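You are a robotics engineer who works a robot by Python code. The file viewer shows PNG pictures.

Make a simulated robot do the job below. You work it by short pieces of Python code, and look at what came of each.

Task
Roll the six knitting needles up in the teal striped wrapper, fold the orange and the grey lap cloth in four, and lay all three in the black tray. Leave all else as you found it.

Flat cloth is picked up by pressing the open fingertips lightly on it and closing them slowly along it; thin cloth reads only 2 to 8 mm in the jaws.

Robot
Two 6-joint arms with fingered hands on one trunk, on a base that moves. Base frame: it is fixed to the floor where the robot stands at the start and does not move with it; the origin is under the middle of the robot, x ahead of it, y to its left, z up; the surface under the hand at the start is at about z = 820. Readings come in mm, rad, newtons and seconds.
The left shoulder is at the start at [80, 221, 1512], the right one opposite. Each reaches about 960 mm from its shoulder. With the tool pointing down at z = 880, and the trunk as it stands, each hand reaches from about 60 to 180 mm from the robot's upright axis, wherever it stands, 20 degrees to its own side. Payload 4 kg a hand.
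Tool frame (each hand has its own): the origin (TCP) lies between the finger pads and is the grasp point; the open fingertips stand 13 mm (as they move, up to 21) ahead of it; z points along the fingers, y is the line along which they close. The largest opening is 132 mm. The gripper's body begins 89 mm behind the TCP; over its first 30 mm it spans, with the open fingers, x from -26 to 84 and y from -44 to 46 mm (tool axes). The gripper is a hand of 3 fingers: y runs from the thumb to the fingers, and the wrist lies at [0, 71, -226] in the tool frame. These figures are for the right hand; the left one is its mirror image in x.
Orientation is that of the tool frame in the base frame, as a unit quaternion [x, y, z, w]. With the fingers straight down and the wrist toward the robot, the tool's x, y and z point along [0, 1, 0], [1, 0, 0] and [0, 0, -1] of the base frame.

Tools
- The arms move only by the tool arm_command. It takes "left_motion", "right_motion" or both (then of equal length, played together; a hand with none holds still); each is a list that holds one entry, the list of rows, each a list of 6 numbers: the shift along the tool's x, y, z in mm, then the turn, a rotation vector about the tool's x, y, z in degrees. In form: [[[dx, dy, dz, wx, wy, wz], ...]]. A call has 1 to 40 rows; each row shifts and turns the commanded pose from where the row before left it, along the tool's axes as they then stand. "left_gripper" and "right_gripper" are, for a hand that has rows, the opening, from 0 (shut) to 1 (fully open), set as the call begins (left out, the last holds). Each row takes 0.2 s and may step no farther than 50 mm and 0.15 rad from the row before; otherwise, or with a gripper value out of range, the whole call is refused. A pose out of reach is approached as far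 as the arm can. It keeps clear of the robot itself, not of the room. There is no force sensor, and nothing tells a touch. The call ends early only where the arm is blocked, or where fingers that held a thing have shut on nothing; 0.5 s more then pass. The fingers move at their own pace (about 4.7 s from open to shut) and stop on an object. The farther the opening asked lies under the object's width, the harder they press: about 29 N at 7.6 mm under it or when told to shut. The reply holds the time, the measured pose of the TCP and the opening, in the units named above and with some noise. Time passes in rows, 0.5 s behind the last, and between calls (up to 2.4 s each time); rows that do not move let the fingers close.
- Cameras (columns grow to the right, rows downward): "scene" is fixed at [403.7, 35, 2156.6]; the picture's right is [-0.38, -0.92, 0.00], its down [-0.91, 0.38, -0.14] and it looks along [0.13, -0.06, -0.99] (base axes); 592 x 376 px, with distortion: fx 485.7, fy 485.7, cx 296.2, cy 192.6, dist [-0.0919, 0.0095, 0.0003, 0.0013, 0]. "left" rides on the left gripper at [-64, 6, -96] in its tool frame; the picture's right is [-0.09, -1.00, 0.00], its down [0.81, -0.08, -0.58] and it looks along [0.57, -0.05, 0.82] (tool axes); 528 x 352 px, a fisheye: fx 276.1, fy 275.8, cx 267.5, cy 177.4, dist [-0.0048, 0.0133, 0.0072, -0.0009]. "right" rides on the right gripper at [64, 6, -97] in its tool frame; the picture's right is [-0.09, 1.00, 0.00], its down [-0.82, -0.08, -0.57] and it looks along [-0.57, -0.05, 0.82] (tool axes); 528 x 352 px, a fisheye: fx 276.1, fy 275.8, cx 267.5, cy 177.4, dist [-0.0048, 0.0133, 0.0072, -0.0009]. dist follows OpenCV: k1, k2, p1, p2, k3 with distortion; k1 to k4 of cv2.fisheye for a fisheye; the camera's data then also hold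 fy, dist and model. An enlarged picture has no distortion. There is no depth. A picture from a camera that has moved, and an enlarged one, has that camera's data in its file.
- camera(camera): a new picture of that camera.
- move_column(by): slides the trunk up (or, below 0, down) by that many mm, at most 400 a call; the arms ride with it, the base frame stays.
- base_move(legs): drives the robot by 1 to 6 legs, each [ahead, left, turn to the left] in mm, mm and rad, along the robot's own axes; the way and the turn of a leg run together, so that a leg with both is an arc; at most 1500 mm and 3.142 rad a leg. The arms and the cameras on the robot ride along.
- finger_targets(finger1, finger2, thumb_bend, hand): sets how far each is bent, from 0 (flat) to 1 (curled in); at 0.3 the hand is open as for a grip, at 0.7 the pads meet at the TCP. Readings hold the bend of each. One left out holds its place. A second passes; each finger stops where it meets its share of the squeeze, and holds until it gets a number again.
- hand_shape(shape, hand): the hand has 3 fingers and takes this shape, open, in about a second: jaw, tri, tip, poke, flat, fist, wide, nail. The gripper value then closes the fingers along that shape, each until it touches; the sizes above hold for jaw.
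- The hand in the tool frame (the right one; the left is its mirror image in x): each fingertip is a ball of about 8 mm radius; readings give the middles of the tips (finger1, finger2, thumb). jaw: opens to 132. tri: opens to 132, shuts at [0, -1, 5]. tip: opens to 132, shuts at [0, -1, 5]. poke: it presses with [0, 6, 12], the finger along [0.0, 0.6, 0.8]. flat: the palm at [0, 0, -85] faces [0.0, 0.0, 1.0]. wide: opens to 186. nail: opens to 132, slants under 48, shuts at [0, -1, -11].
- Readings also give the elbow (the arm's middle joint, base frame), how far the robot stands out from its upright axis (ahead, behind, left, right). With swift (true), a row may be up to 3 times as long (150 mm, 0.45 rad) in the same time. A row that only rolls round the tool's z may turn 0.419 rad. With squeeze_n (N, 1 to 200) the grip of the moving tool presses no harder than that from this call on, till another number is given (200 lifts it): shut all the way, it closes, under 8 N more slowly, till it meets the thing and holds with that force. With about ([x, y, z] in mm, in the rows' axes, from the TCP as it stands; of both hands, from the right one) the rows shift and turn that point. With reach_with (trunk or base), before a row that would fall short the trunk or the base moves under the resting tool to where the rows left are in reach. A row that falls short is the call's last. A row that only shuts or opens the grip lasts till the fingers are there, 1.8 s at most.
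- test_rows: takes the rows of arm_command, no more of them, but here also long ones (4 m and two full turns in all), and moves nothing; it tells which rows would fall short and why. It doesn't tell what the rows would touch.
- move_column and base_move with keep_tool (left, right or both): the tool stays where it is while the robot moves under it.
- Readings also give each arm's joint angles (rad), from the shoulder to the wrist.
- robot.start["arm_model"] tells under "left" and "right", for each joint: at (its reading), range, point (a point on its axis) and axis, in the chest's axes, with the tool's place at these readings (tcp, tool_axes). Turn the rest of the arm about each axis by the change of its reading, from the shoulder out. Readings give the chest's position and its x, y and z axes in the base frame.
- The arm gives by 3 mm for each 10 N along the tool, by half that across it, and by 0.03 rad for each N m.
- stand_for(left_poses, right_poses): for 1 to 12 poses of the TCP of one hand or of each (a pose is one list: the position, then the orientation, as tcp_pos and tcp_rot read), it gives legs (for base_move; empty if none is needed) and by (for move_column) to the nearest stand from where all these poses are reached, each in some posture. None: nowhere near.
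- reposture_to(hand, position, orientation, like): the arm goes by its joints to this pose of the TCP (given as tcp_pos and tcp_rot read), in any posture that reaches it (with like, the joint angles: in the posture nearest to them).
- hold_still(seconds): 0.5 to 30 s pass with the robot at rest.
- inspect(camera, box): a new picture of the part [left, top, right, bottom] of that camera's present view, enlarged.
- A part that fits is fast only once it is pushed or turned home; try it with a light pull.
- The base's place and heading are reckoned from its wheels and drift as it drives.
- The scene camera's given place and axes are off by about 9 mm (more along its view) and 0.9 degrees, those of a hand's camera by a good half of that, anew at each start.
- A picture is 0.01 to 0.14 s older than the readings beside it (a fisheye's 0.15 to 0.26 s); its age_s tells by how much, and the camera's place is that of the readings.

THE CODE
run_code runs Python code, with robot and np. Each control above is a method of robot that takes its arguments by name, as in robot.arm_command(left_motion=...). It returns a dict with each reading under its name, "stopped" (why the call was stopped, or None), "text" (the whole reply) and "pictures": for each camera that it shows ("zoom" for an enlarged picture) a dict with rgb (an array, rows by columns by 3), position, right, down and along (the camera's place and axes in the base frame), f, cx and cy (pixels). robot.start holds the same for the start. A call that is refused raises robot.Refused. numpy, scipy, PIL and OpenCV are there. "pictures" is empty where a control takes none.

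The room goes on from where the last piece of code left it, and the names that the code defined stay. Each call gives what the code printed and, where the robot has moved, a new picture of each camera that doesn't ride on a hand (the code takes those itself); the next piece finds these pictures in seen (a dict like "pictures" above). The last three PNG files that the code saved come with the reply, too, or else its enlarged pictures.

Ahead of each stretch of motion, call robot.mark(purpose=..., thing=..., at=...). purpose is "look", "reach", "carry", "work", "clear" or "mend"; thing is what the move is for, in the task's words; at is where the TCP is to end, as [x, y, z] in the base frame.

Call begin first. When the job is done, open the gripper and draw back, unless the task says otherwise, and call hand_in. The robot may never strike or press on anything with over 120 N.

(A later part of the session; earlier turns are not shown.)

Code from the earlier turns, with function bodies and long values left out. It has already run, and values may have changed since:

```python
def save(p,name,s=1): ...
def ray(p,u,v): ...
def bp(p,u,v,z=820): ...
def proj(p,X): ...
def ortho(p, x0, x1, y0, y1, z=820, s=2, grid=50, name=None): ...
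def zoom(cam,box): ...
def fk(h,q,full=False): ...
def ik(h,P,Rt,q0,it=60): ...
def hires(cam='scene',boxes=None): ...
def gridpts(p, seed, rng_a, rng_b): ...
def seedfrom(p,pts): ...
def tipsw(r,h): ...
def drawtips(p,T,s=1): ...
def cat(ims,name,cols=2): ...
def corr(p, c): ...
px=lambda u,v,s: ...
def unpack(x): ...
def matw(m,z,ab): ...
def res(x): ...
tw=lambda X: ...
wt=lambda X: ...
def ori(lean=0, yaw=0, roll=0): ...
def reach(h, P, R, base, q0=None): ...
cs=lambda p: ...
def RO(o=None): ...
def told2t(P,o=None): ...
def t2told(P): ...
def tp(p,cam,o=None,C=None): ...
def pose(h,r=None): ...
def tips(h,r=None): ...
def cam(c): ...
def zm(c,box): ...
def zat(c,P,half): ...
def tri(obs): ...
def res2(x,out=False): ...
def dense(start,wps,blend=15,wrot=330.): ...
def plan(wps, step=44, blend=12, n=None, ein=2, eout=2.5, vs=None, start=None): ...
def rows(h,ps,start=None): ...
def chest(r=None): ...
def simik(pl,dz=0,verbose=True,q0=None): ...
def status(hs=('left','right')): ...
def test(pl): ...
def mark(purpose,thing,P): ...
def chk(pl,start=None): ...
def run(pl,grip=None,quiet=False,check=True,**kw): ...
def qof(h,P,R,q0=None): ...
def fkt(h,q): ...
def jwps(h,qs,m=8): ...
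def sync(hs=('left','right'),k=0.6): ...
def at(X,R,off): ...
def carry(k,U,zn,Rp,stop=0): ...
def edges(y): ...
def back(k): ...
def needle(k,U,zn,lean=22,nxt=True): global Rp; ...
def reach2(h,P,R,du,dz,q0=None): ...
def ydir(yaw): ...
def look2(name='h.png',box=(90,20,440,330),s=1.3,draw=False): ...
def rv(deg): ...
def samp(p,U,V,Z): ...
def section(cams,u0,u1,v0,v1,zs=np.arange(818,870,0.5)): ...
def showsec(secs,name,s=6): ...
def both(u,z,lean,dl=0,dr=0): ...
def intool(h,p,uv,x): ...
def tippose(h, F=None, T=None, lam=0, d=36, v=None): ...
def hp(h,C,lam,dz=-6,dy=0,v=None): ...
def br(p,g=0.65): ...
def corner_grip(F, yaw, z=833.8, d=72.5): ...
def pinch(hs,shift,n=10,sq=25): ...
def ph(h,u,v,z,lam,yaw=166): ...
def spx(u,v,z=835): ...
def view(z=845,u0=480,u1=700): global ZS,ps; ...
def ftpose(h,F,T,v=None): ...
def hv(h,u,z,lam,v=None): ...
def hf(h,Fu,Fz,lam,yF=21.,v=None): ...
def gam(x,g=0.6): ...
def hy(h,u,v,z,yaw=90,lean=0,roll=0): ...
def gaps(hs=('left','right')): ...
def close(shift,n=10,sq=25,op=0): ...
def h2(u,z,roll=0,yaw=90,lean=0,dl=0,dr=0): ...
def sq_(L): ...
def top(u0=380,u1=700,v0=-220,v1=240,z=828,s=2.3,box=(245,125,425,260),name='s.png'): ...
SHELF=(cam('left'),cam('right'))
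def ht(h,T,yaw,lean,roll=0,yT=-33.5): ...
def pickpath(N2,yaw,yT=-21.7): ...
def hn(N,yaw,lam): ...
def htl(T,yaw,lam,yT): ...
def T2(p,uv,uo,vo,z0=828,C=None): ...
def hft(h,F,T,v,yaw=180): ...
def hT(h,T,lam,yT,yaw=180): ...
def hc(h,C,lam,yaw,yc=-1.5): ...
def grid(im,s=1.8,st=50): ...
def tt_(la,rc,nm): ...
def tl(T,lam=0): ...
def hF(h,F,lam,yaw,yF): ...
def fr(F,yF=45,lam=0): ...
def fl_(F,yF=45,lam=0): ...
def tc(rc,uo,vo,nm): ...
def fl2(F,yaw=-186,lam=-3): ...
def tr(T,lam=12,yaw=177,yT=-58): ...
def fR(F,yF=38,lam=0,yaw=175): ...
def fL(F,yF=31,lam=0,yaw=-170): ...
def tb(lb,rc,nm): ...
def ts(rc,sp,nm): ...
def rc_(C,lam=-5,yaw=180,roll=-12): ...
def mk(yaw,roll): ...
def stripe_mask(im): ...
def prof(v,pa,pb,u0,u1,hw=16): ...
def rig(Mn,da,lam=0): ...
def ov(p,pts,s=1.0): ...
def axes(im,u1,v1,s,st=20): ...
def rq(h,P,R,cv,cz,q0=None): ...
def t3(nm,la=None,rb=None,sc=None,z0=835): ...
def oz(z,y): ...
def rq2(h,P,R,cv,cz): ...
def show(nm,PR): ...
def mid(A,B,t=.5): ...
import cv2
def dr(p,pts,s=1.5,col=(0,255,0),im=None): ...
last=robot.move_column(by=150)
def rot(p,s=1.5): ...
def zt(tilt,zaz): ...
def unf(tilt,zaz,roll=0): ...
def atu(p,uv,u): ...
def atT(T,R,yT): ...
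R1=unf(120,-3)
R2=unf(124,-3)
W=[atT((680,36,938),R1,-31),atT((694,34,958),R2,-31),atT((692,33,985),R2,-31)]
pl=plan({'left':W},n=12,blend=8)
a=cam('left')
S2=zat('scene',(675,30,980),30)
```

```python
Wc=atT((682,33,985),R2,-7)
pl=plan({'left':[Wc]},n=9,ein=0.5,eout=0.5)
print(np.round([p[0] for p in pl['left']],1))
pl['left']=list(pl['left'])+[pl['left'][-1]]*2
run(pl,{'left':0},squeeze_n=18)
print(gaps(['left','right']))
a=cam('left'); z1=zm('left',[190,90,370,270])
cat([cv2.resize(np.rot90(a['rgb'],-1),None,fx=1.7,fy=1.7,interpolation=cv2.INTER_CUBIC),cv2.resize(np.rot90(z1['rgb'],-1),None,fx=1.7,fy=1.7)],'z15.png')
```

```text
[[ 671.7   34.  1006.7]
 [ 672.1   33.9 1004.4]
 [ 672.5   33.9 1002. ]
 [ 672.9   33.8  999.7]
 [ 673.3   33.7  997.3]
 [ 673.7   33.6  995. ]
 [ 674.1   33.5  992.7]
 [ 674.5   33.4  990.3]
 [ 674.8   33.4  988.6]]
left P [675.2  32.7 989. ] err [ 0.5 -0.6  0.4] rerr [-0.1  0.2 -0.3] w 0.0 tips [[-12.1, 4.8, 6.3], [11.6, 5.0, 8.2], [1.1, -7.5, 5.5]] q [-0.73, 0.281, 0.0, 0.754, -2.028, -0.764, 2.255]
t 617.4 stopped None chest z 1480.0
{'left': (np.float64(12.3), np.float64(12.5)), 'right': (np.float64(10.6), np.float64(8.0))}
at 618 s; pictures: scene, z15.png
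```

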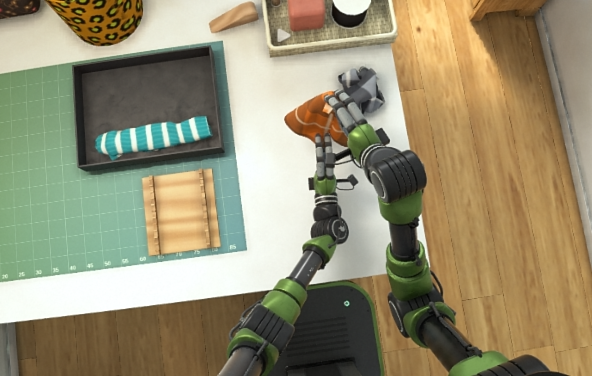

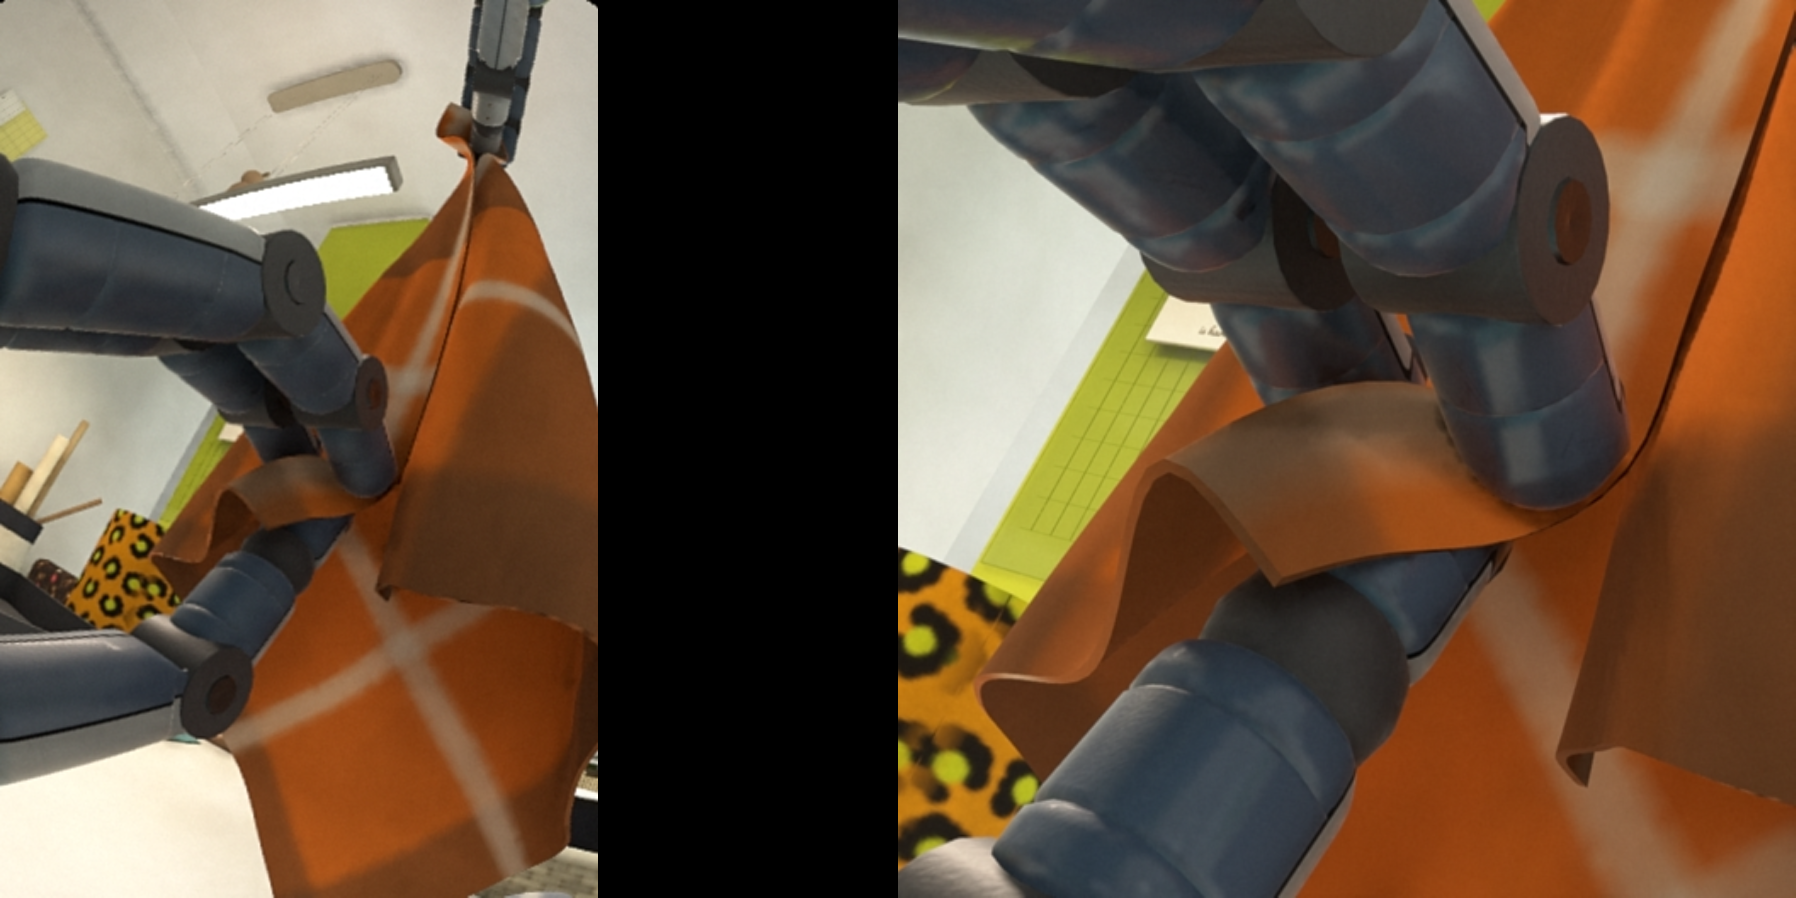

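```python
VC=100
def pair(u,z,tilt,zaz=55,d=250,vc=None,duL=0,duR=0):
    vc=VC if vc is None else vc
    return {'left':(np.array([u+duL,vc+d/2,z],float),unf(tilt,-zaz)),'right':(np.array([u+duR,vc-d/2,z],float),unf(tilt,zaz))}
def seq(ps): return {h:[p[h] for p in ps] for h in ('left','right')}
for (u,z,t) in ((470,1150,80),(500,1150,80),(500,1110,75),(480,1110,80),(580,1020,70),(660,936,60),(580,900,52),(500,845,45)):
    p=pair(u,z,t); o=[]
    for h in p:
        e,q=rq2(h,p[h][0],p[h][1],105,1480); o.append('%s %.1f %s'%(h,e,np.round(q,2)))
    print(u,z,t,' | '.join(o))
P1={'left':(np.array([652,112,1025.]),unf(112,-8)),'right':(np.array([668,12,1230.]),unf(80,28))}
P2={'left':(np.array([612,185,1090.]),unf(95,-28)),'right':(np.array([620,-8,1218.]),unf(83,40))}
P3={'left':(np.array([555,218,1145.]),unf(83,-47)),'right':(np.array([558,-20,1180.]),unf(82,50))}
P4=pair(500,1150,80,d=248)
pl=plan(seq([P1,P2,P3,P4]),step=26,blend=30)
simik(pl); print(chk(pl))
print([round(float(np.linalg.norm(l[0]-r[0]))) for l,r in zip(pl['left'],pl['right'])])
```

```text
470 1150 80 left 0.0 [ 0.32 -0.33  0.    2.45  0.69 -1.82 -1.01] | right 0.0 [ 0.36 -0.32  0.    2.44  0.7  -1.84 -1.03]
500 1150 80 left 0.0 [ 0.29 -0.25  0.    2.38  0.68 -1.81 -0.97] | right 0.0 [ 0.32 -0.24  0.    2.38  0.69 -1.83 -0.99]
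500 1110 75 left 0.0 [ 0.25 -0.27  0.    2.33  0.58 -1.78 -1.  ] | right 0.0 [ 0.28 -0.26  0.    2.32  0.59 -1.8  -1.03]
480 1110 80 left 0.0 [ 0.31 -0.35  0.    2.34  0.67 -1.71 -1.08] | right 0.0 [ 0.35 -0.34  0.    2.33  0.68 -1.73 -1.1 ]
580 1020 70 left 0.0 [ 0.16 -0.1   0.    1.95  0.47 -1.6  -1.04] | right 0.0 [ 0.18 -0.09  0.    1.95  0.47 -1.62 -1.06]
660 936 60 left 0.0 [ 0.07  0.14  0.    1.53  0.3  -1.49 -1.03] | right 0.2 [ 0.09  0.14  0.    1.53  0.3  -1.49 -1.05]
580 900 52 left 0.0 [ 0.03 -0.04  0.    1.69  0.17 -1.54 -0.98] | right 0.0 [ 0.05 -0.04  0.    1.69  0.18 -1.54 -1.01]
500 845 45 left 0.0 [-0.04 -0.21  0.    1.73  0.07 -1.48 -0.93] | right 0.0 [-0.01 -0.21  0.    1.74  0.07 -1.48 -0.96]
left n 19 max err 0.2 at 3 qmin [-0.71 -0.29  0.    0.8  -2.   -1.82 -0.97] qmax [ 0.3   0.25  0.    2.38  0.68 -0.39  2.22] dq 0.45
right n 19 max err 0.1 at 0 qmin [-0.19 -0.24  0.    2.21  0.11 -1.82 -0.98] qmax [ 0.3   0.21  0.    2.38  0.68 -1.72 -0.12] dq 0.06
True
[242, 236, 230, 227, 225, 223, 222, 223, 225, 227, 229, 229, 231, 234, 238, 242, 245, 247, 248]
at 619 s; pictures: scene
```

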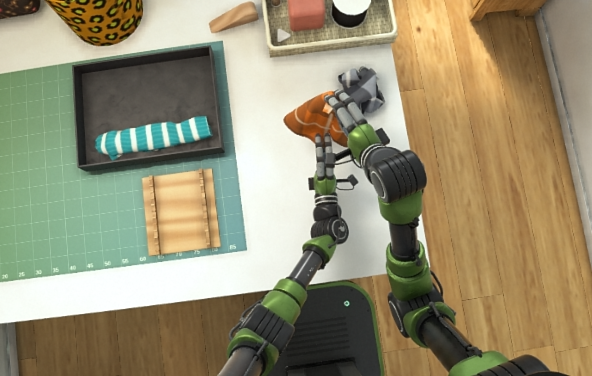

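```python
P1={'left':(np.array([652,112,1025.]),unf(104,-2)),'right':(np.array([668,12,1230.]),unf(80,28))}
P2={'left':(np.array([612,185,1090.]),unf(86,-20)),'right':(np.array([620,-8,1218.]),unf(83,40))}
P3={'left':(np.array([555,218,1145.]),unf(80,-43)),'right':(np.array([558,-20,1180.]),unf(82,50))}
pl=plan(seq([P1,P2,P3,P4]),step=24,blend=30)
simik(pl)
mark('work','orange lap cloth',P4['right'][0])
run(pl)
print(gaps(['left','right']))
a=cam('left'); b=cam('right'); S2=zm('scene',[250,140,410,243])
cat([cv2.resize(np.rot90(a['rgb'],-1),None,fx=1.3,fy=1.3,interpolation=cv2.INTER_CUBIC),cv2.resize(np.rot90(b['rgb'],1),None,fx=1.3,fy=1.3,interpolation=cv2.INTER_CUBIC)],'z16.png')
cat([grid(S2['rgb'],2)],'z17.png',cols=1)
```

```text
left n 22 max err 0.1 at 1 qmin [-0.72 -0.27  0.    0.79 -1.99 -1.82 -0.97] qmax [ 0.3   0.26  0.    2.38  0.68 -0.61  2.22] dq 0.26
right n 22 max err 0.1 at 1 qmin [-0.19 -0.24  0.    2.21  0.1  -1.82 -0.98] qmax [ 0.3   0.22  0.    2.38  0.68 -1.72 -0.11] dq 0.06
left P [ 501.   225.  1150.4] err [1.  1.  0.4] rerr [-0.1  0.  -0.1] w 0.0 tips [[-11.7, 2.5, 4.4], [11.7, 4.9, 7.1], [-0.1, -5.0, 4.1]] q [0.298, -0.248, 0.0, 2.388, 0.682, -1.82, -0.974]
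right P [ 498.1  -22.1 1150.2] err [-1.9  1.9  0.2] rerr [-0.1 -0.2 -0.5] w 0.0 tips [[11.9, 5.1, 6.3], [-11.9, 3.9, 5.9], [-0.2, -5.5, 4.5]] q [0.3, -0.26, 0.0, 2.396, 0.679, -1.812, -0.976]
t 624.4 stopped None chest z 1480.0
{'left': (np.float64(7.5), np.float64(9.9)), 'right': (np.float64(10.6), np.float64(9.4))}
at 625 s; pictures: scene, z16.png, z17.png
```

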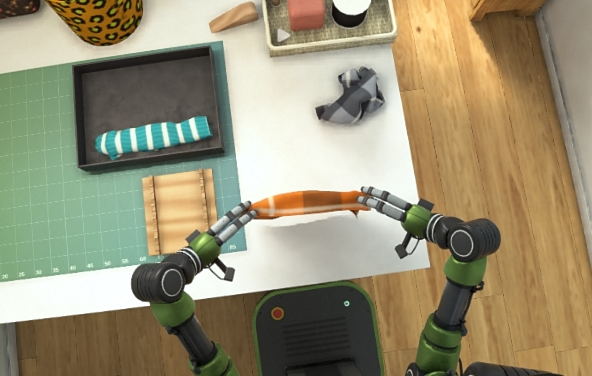

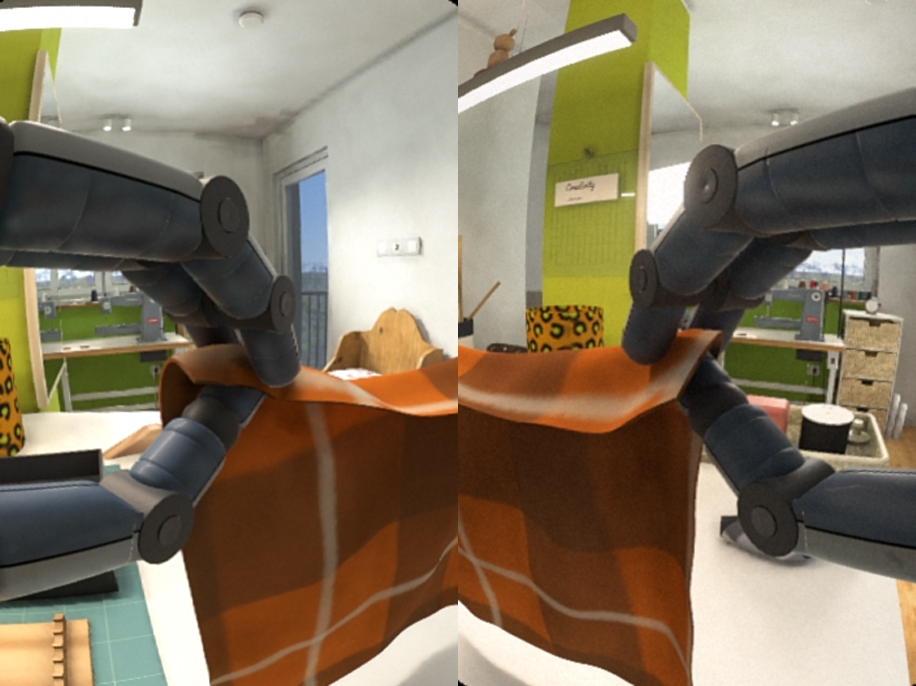

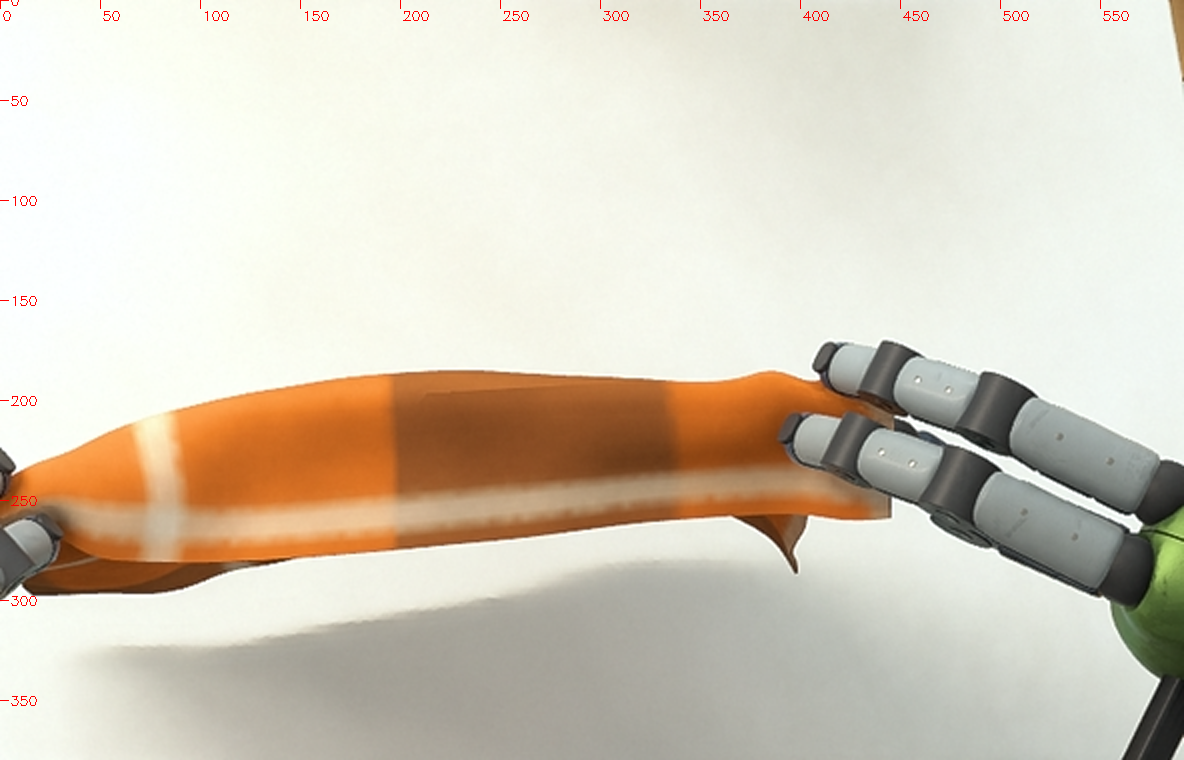

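```python
a=zm('left',[400,0,528,128]); b=zm('right',[0,0,128,128])
ga=zm('left',[220,120,360,260]); gb=zm('right',[170,120,310,260])
cat([grid(a['rgb'],1.4),grid(b['rgb'],1.4),cv2.resize(np.rot90(ga['rgb'],-1),None,fx=1.4,fy=1.4),cv2.resize(np.rot90(gb['rgb'],1),None,fx=1.4,fy=1.4)],'z18.png')
```

```text
at 626 s; pictures: z18.png
```

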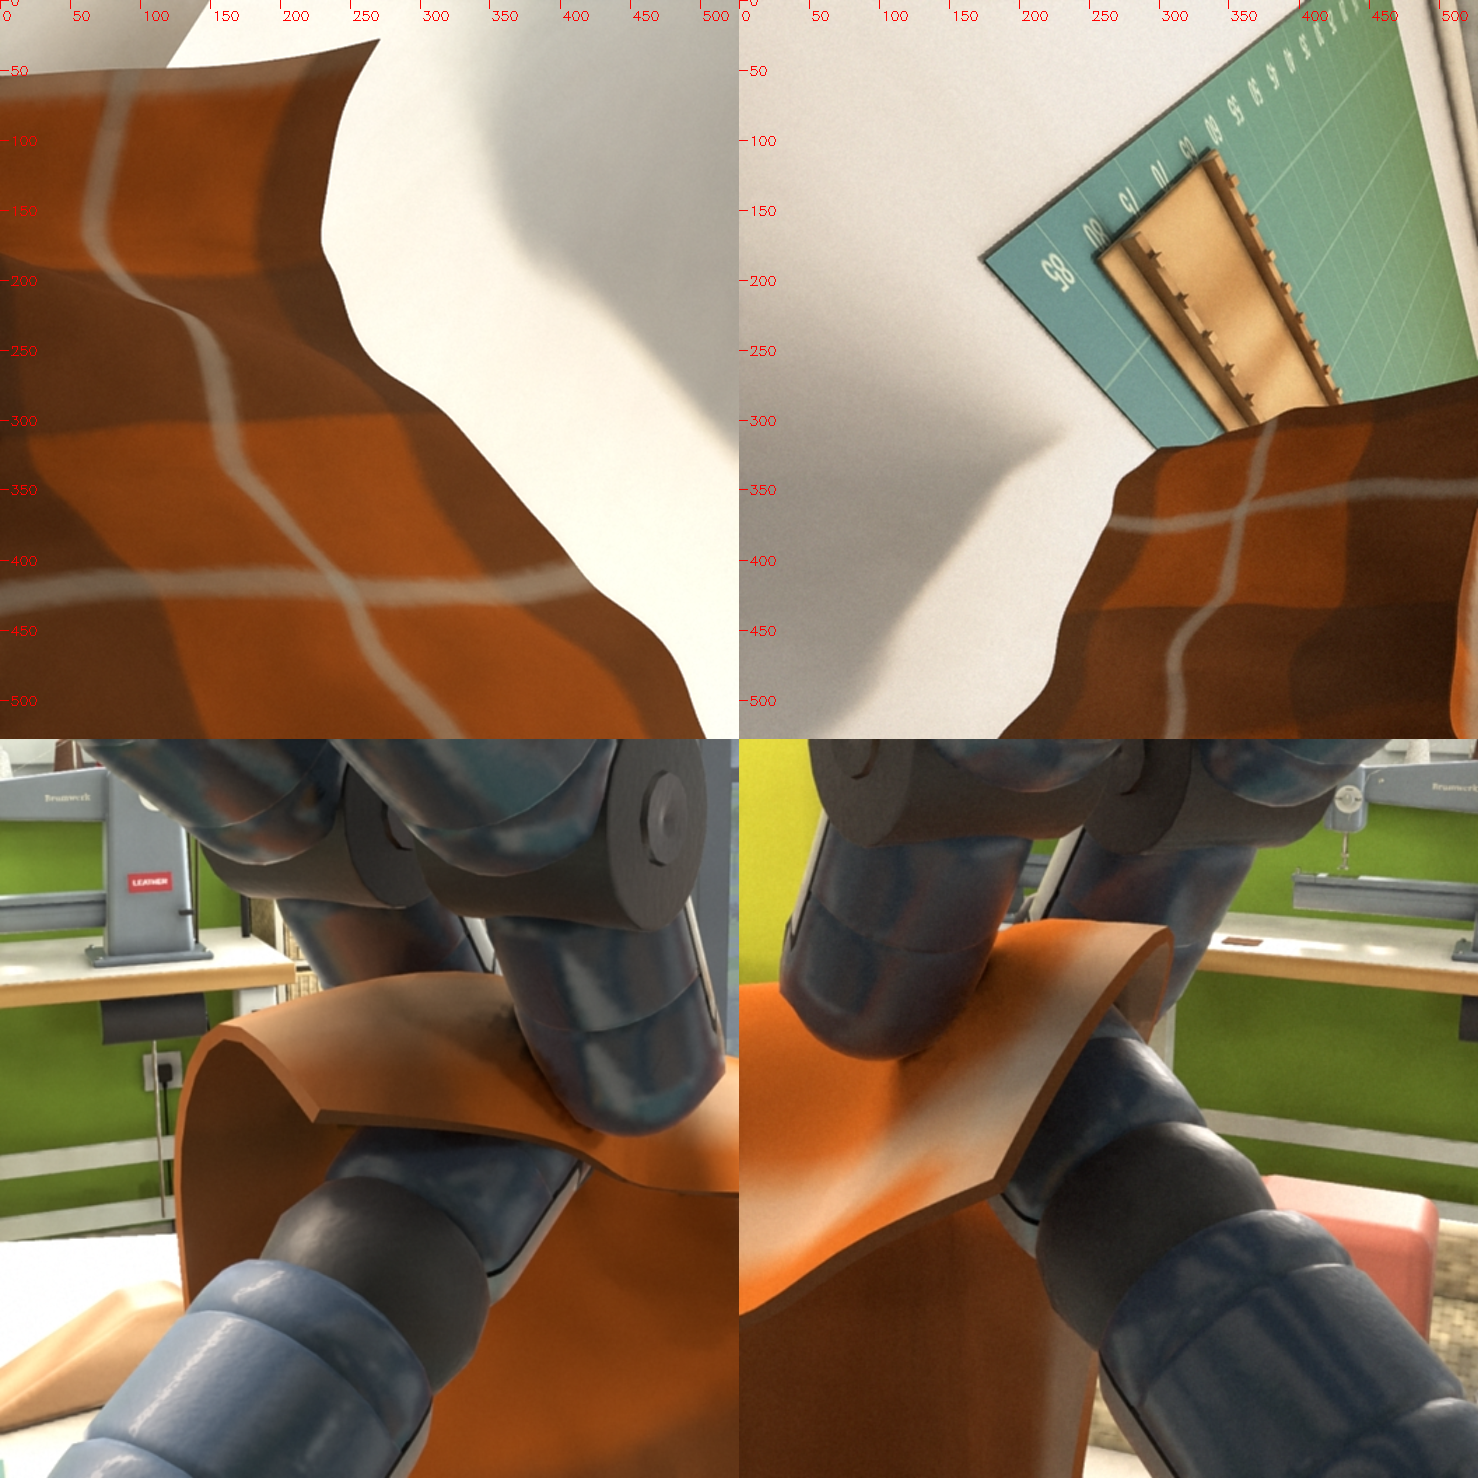

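```python
print('edge/line',tri([(a,(415,410)),(b,(263,373))]))
print('cross',tri([(a,(245,418)),(b,(359,362))]))
print('edge/band',tri([(a,(317,296)),(b,(233,436))]))
print('BR corner',tri([(a,(271,27)),(S2,(398,286))]))
print('BL corner',atu(b,(298,320),500),atu(b,(298,320),510))
print('TR corner',bp(S2,444,258,1150), 'top edge',bp(S2,200,274,1148),'ridge',bp(S2,230,186,1125))
```

```text
edge/line (array([504.3 , 158.95, 861.59]), [np.float64(1.3672697503571747), np.float64(1.3672697503571738)])
cross (array([509.16, 164.18, 952.  ]), [np.float64(1.2060466370342457), np.float64(1.206046637034349)])
edge/band (array([506.41,  90.87, 869.78]), [np.float64(1.4039582547139517), np.float64(1.4039582547139189)])
BR corner (array([472.74, -41.63, 880.23]), [np.float64(3.387183240417688), np.float64(9.40884233449342)])
BL corner [500.   222.62 868.72] [510.   249.22 839.85]
TR corner [ 472.16  -29.82 1150.  ] top edge [ 482.06  108.64 1148.  ] ridge [ 533.33   83.34 1125.  ]
at 626 s; pictures: none, as the robot has not moved
```

```python
def pr(u,z,tilt,dzR=0,duR=0,d=245,zaz=55,vc=None):
    p=pair(u,z,tilt,zaz,d,vc=vc,duR=duR); p['right']=(p['right'][0]+[0,0,dzR],p['right'][1]); return p
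ps=[pr(504,1120,78,-13),pr(545,1096,76,-14),pr(635,1003,68,-14),pr(690,940,62,-14)]
pl=plan(seq(ps),step=17,blend=15)
simik(pl)
run(pl)
print(gaps(['left','right']))
top(420,780,-110,310,824,2.6,box=(235,115,410,235))
```

```text
left n 21 max err 0.2 at 19 qmin [ 0.08 -0.25  0.    1.42  0.33 -1.81 -1.05] qmax [ 0.29  0.22  0.    2.37  0.67 -1.44 -0.97] dq 0.07
right n 21 max err 0.2 at 19 qmin [ 0.08 -0.25  0.    1.37  0.33 -1.81 -1.07] qmax [ 0.3   0.22  0.    2.36  0.68 -1.41 -0.98] dq 0.07
left P [690.  222.3 940.7] err [ 0.  -0.2  0.7] rerr [-0.3 -0.  -0.1] w 0.0 tips [[-12.3, 2.9, 5.1], [11.7, 4.9, 7.1], [-0.1, -5.0, 4.1]] q [0.082, 0.202, 0.0, 1.447, 0.337, -1.456, -1.049]
right P [689.2 -21.5 926.1] err [-0.8  1.   0.1] rerr [-0.2 -0.3 -0.7] w 0.0 tips [[11.9, 5.1, 6.3], [-11.9, 3.9, 5.9], [0.4, -3.7, 3.0]] q [0.082, 0.195, 0.0, 1.415, 0.33, -1.405, -1.054]
t 630.3 stopped None chest z 1480.0
{'left': (np.float64(7.9), np.float64(9.9)), 'right': (np.float64(8.8), np.float64(7.6))}
at 630 s; pictures: scene, s.png
```

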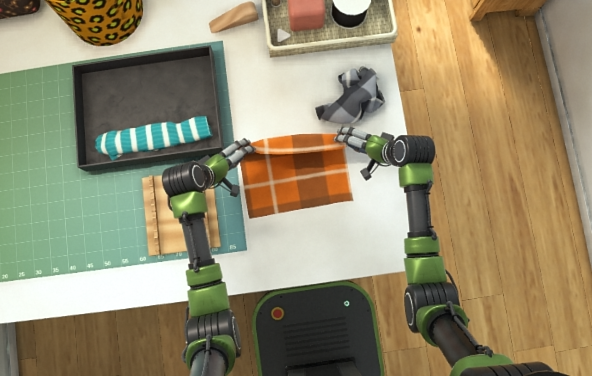

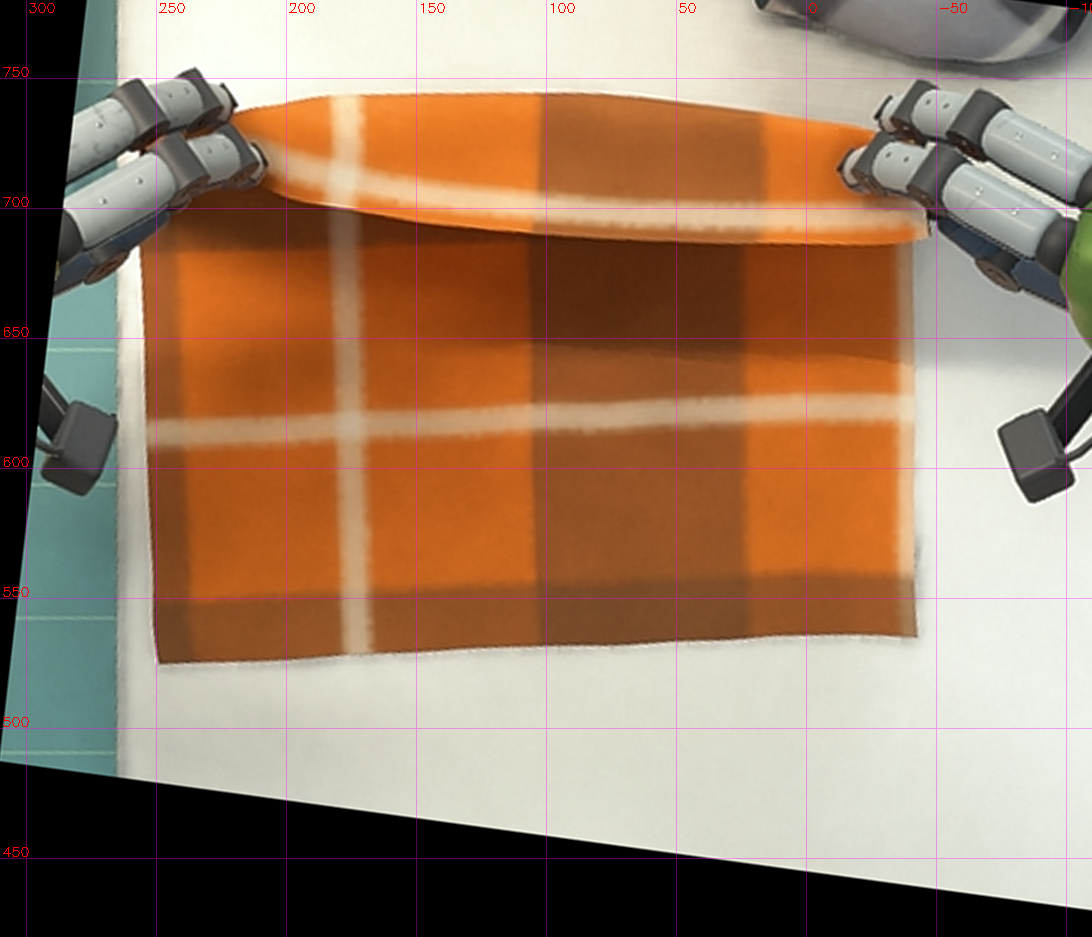

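```python
def pq(l,r,tilt,zaz=55):
    return {'left':(np.array(l,float),unf(tilt,-zaz)),'right':(np.array(r,float),unf(tilt,zaz))}
ps=[pq((640,222,943),(646,-23,929),60),pq((600,221,926),(613,-23,912),56),pq((572,221,901),(589,-24,889),52),pq((553,220,872),(574,-24,864),48)]
pl=plan(seq(ps),step=14,blend=12)
simik(pl)
run(pl)
print(gaps(['left','right']))
top(470,740,-90,290,830,3.2,box=(235,125,385,225))
look2('h3.png',box=(60,0,470,352),s=1.2)
```

```text
left n 15 max err 0.2 at 7 qmin [-0.01 -0.09  0.    1.44  0.11 -1.55 -1.05] qmax [ 0.08  0.21  0.    1.71  0.33 -1.45 -0.95] dq 0.05
right n 15 max err 0.2 at 2 qmin [ 0.01 -0.03  0.    1.39  0.12 -1.51 -1.07] qmax [ 0.08  0.21  0.    1.63  0.33 -1.41 -0.97] dq 0.05
left P [553.6 220.5 872.2] err [0.6 0.5 0.2] rerr [ 0.2  0.1 -0.1] w 0.0 tips [[-12.3, 2.9, 5.1], [11.7, 4.9, 7.1], [-0.1, -5.0, 4.1]] q [-0.01, -0.093, 0.0, 1.698, 0.112, -1.524, -0.949]
right P [573.  -22.4 863.5] err [-1.   1.6 -0.5] rerr [-0.2 -0.4 -0.4] w 0.0 tips [[11.9, 5.1, 6.3], [-11.9, 3.9, 5.9], [0.4, -3.7, 3.0]] q [0.002, -0.044, 0.0, 1.621, 0.11, -1.491, -0.962]
t 633.9 stopped None chest z 1480.0
{'left': (np.float64(7.9), np.float64(9.9)), 'right': (np.float64(8.8), np.float64(7.6))}
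at 634 s; pictures: scene, s.png, h3.png
```

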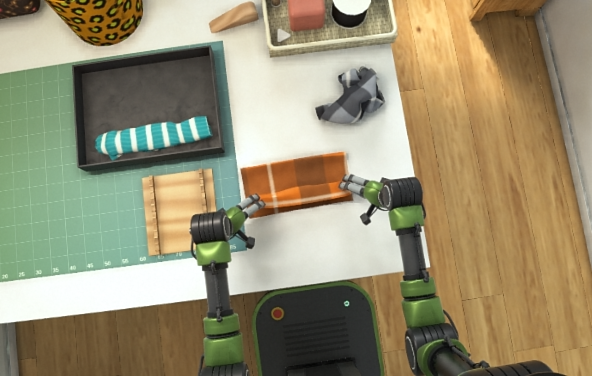

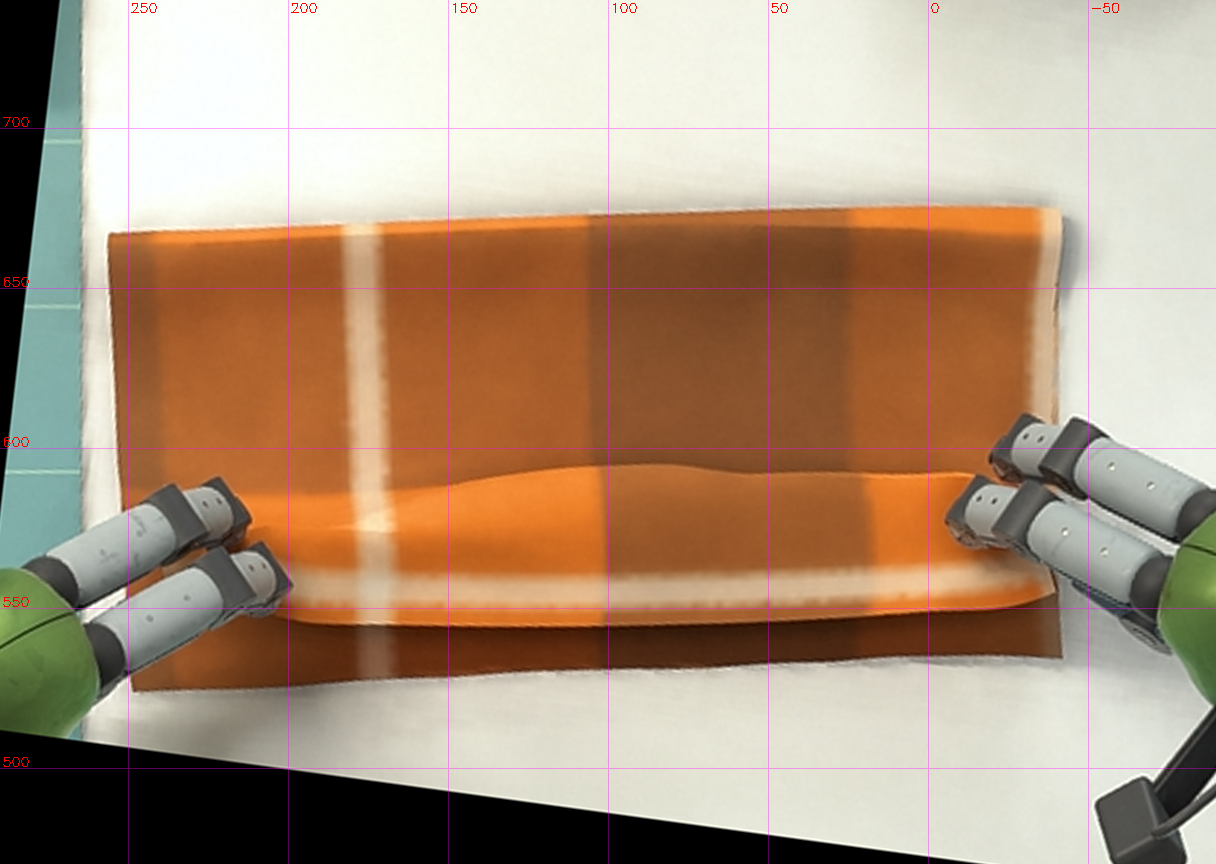

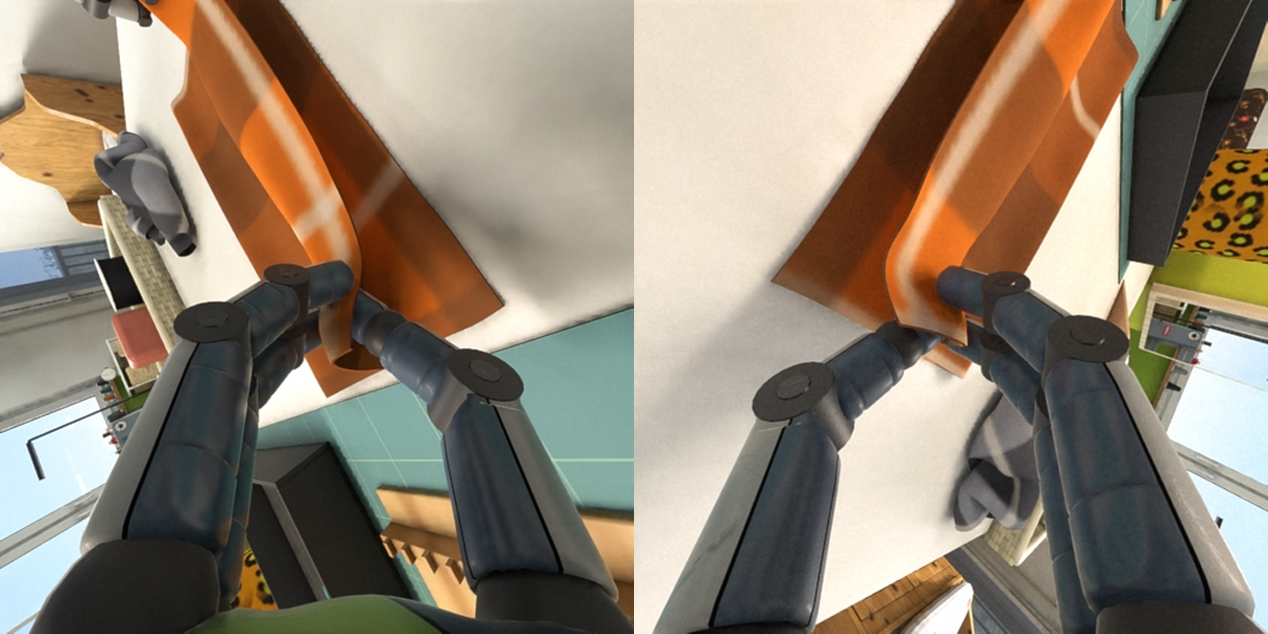

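```python
pD=pq((538,221,842),(559,-24.5,842),42)
pl=plan(seq([pD]),n=4)
run(pl,quiet=True)
dL=np.array([np.cos(np.radians(55)),-np.sin(np.radians(55)),0]); dR=dL*[1,-1,1]
def wd(s,dz): return {'left':(pD['left'][0]-dL*s+[0,0,dz],pD['left'][1]),'right':(pD['right'][0]-dR*s+[0,0,dz],pD['right'][1])}
mark('clear','orange lap cloth',wd(30,14)['left'][0])
pl=plan(seq([wd(0,10),wd(30,12)]),n=10,blend=3,ein=.5)
print(np.round([p[0] for p in pl['left']],1))
run(pl,{'left':24,'right':24})
top(470,740,-90,290,826,3.2,box=(235,125,385,225))
look2('h4.png',box=(60,0,470,352),s=1.2)
```

```text
[[538.  221.  845.5]
 [537.7 221.4 849.8]
 [536.2 223.6 852. ]
 [533.6 227.3 852.5]
 [530.9 231.1 852.8]
 [528.2 235.  853.1]
 [525.5 238.8 853.5]
 [522.9 242.5 853.7]
 [521.3 244.8 853.9]
 [520.8 245.6 854. ]]
left P [521.6 245.9 854.3] err [0.8 0.3 0.3] rerr [0.1 0.1 0.1] w 24.3 tips [[-11.6, 20.5, 4.9], [11.5, 20.5, 5.0], [0.0, -21.4, 4.2]] q [0.01, -0.143, 0.0, 1.728, 0.026, -1.564, -0.969]
right P [541.6 -47.6 853.9] err [-0.2  1.5 -0.1] rerr [-0.2 -0.1 -0.4] w 25.8 tips [[11.6, 20.3, 4.7], [-11.8, 20.9, 4.9], [0.5, -21.4, 3.8]] q [0.023, -0.093, 0.0, 1.676, 0.024, -1.56, -0.977]
t 637.9 stopped None chest z 1480.0
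at 638 s; pictures: scene, s.png, h4.png
```

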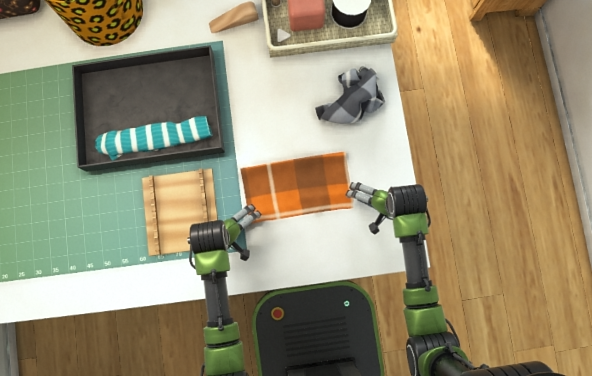

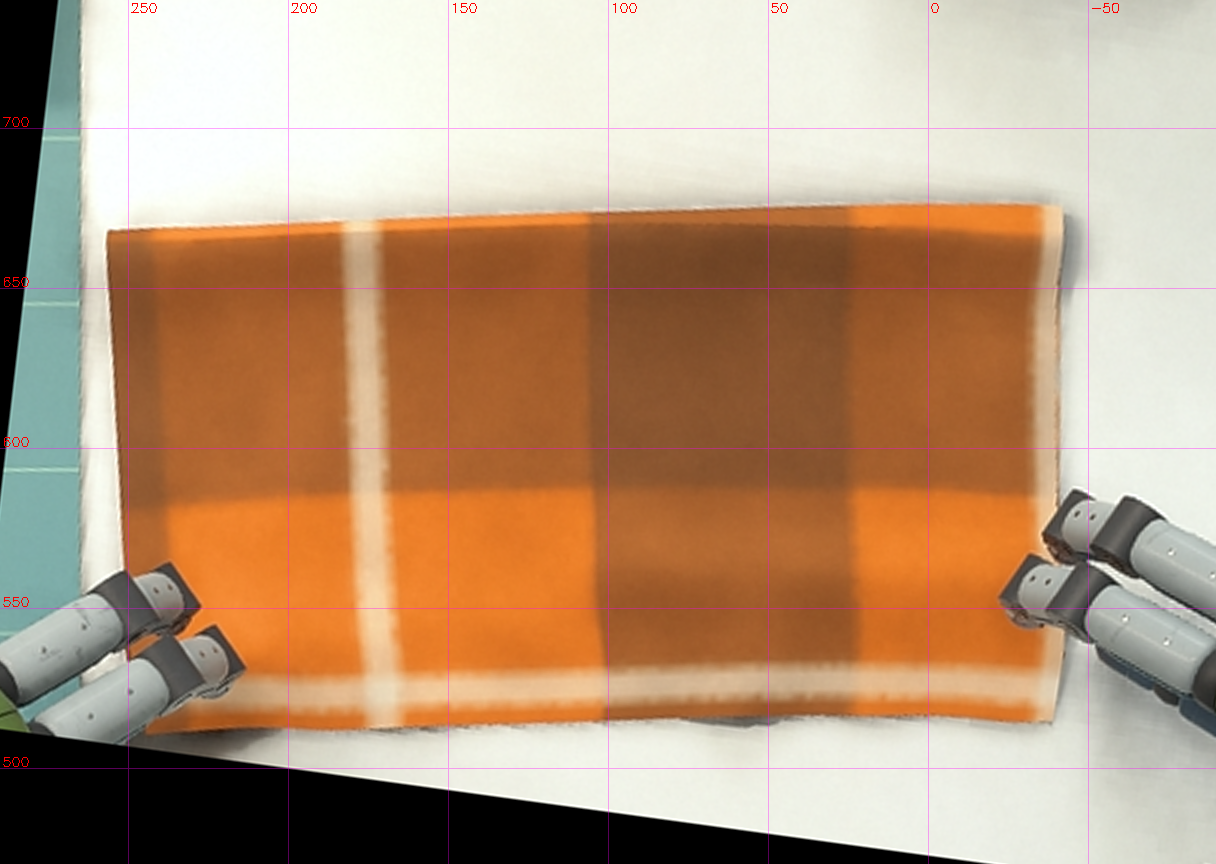

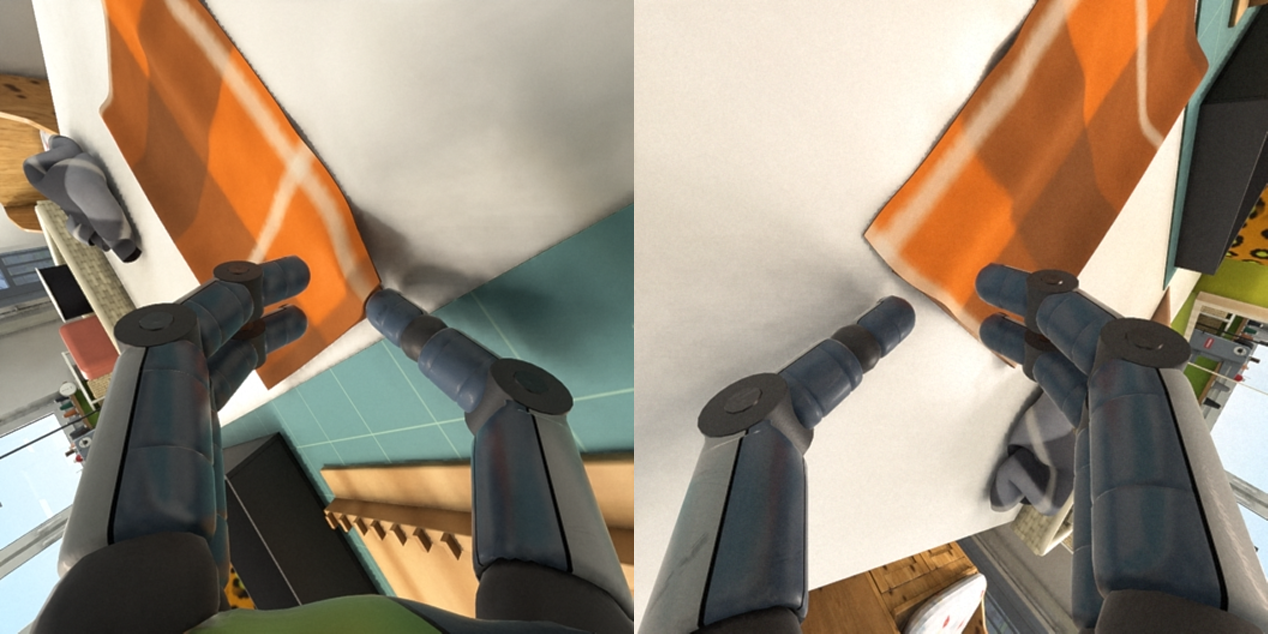

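```python
print(last['text'][:1800])
try:
    print(tri([(SHELF[0],(213,33)),(SHELF[1],(262,28))]))
    cat([grid(SHELF[0]['rgb'],1.7),grid(SHELF[1]['rgb'],1.7)],'z19.png')
except Exception as e: print(e)
```

```text
time_s: 637.9
left_tcp_pos: [570.5, 92.8, 854.3]
left_tcp_rot: [0.921, 0.157, 0.06, 0.352]
left_grip_width: 24.3
left_shape: jaw
left_bend: [0.63, 0.63, 0.63]
left_fingertips: [[-11.6, 20.5, 4.9], [11.5, 20.5, 5.0], [0.0, -21.4, 4.2]]
left_joint angles: [0.01, -0.143, 0.0, 1.728, 0.026, -1.564, -0.969]
left_elbow: [206.0, 275.0, 1104.0]
right_tcp_pos: [510.2, -195.1, 853.9]
right_tcp_rot: [0.402, 0.843, 0.322, 0.156]
right_grip_width: 25.8
right_shape: jaw
right_bend: [0.63, 0.62, 0.62]
right_fingertips: [[11.6, 20.3, 4.7], [-11.8, 20.9, 4.9], [0.5, -21.4, 3.8]]
right_joint angles: [0.023, -0.093, 0.0, 1.676, 0.024, -1.56, -0.977]
right_elbow: [103.9, -155.0, 1103.0]
left joints allow a turn about the tool's z of: [1.571, -4.189]
right joints allow a turn about the tool's z of: [4.189, -1.571]
trunk travel left (down, up): [-733.0, 107.0]
robot x, y, heading: [87.0, 83.9, -0.272]
stands out: [520.0, 290.0, 290.0, 290.0]
chest position: [86.5, 79.8, 1480.0]
chest axes: [[0.9622, -0.2722, -0.0015], [0.2722, 0.9623, 0.0], [0.0014, -0.0004, 1.0]]
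(array([467.75, -93.42, -35.37]), [np.float64(1.0434713052323983), np.float64(1.0434713052324451)])
at 638 s; pictures: z19.png
```

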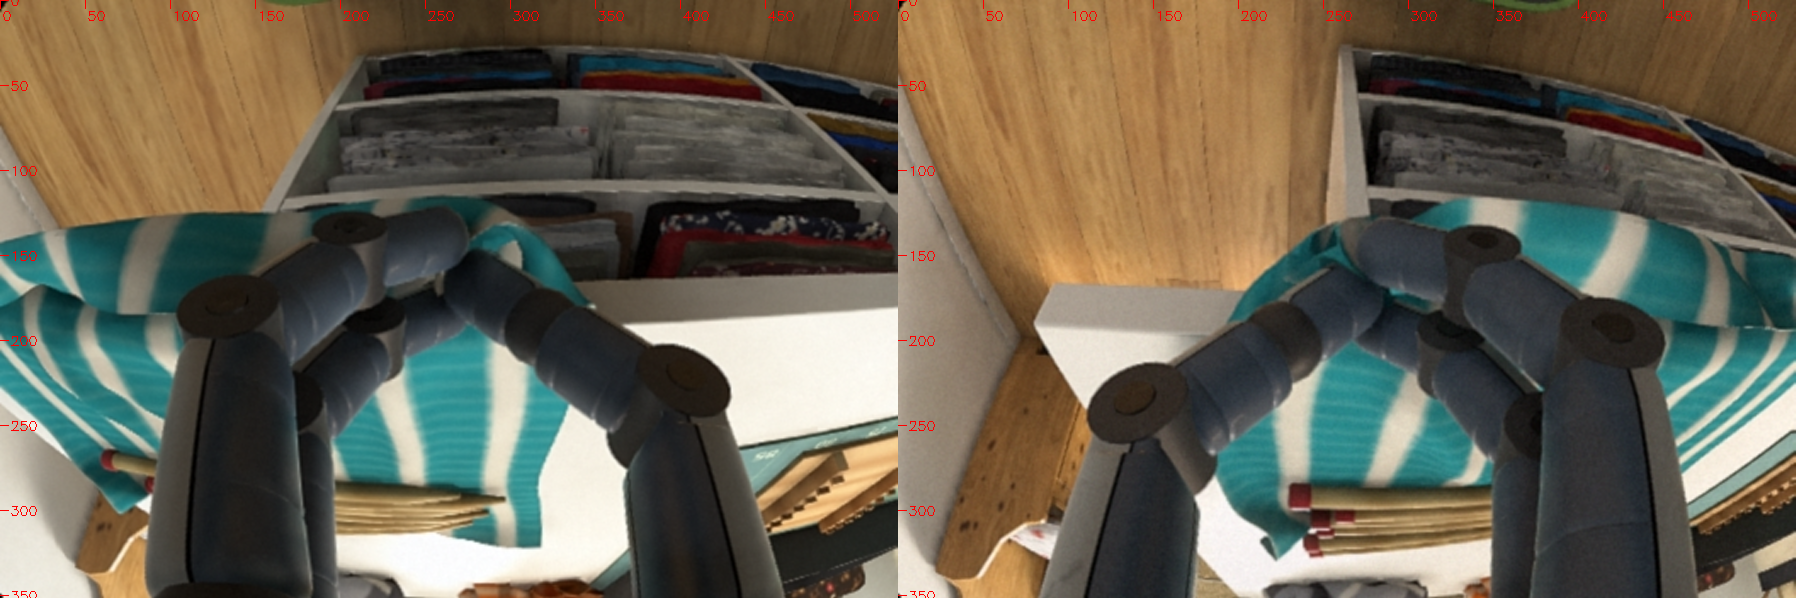

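```python
Rp=ori(0,-89)
WL=[(np.array([515,254,872.]),unf(40,-56)),(np.array([560,185,915.]),ori(18,-75)),(np.array([596,106,872.]),Rp)]
WR=[(np.array([536,-56,875.]),unf(44,55)),(np.array([545,-80,940.]),unf(55,50)),(np.array([560,-95,1000.]),unf(66,45))]
pl=plan({'left':WL,'right':WR},step=30,blend=25)
simik(pl)
mark('reach','orange lap cloth',(596,106,836))
run(pl,{'left':56,'right':26})
a=cam('left')
im=ortho(a,500,700,-70,280,826,3)
print(type(im))
try:
    cat([axes(im,700,280,3)],'z20.png',cols=1)
except Exception as e: print(e)
top(470,740,-90,290,826,3.2,box=(235,125,385,225))
```

```text
left n 13 max err 0.1 at 12 qmin [-0.55 -0.13  0.    1.   -0.6  -1.96 -1.1 ] qmax [ 0.01  0.48  0.    1.76  0.02 -1.58 -0.98] dq 0.15
right n 13 max err 0.1 at 11 qmin [ 0.04 -0.16  0.    1.68  0.04 -1.62 -1.06] qmax [ 0.32 -0.08  0.    1.99  0.4  -1.57 -1.  ] dq 0.05
left P [595.9 105.9 872.2] err [-0.1 -0.1  0.2] rerr [ 0.1  0.1 -0.2] w 55.5 tips [[-11.9, 35.9, 5.8], [11.3, 35.4, 3.9], [-0.7, -36.9, 4.2]] q [-0.559, 0.464, 0.0, 1.033, -0.6, -1.868, -1.066]
right P [558.7 -93.2 999.9] err [-1.3  1.8 -0.1] rerr [-0.2 -0.1 -0.1] w 27.0 tips [[12.6, 20.9, 5.5], [-11.8, 20.9, 4.9], [-0.2, -22.8, 4.1]] q [0.321, -0.183, 0.0, 2.019, 0.4, -1.611, -1.044]
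t 641.6 stopped None chest z 1480.0
<class 'numpy.ndarray'>
at 642 s; pictures: scene, z20.png, s.png
```

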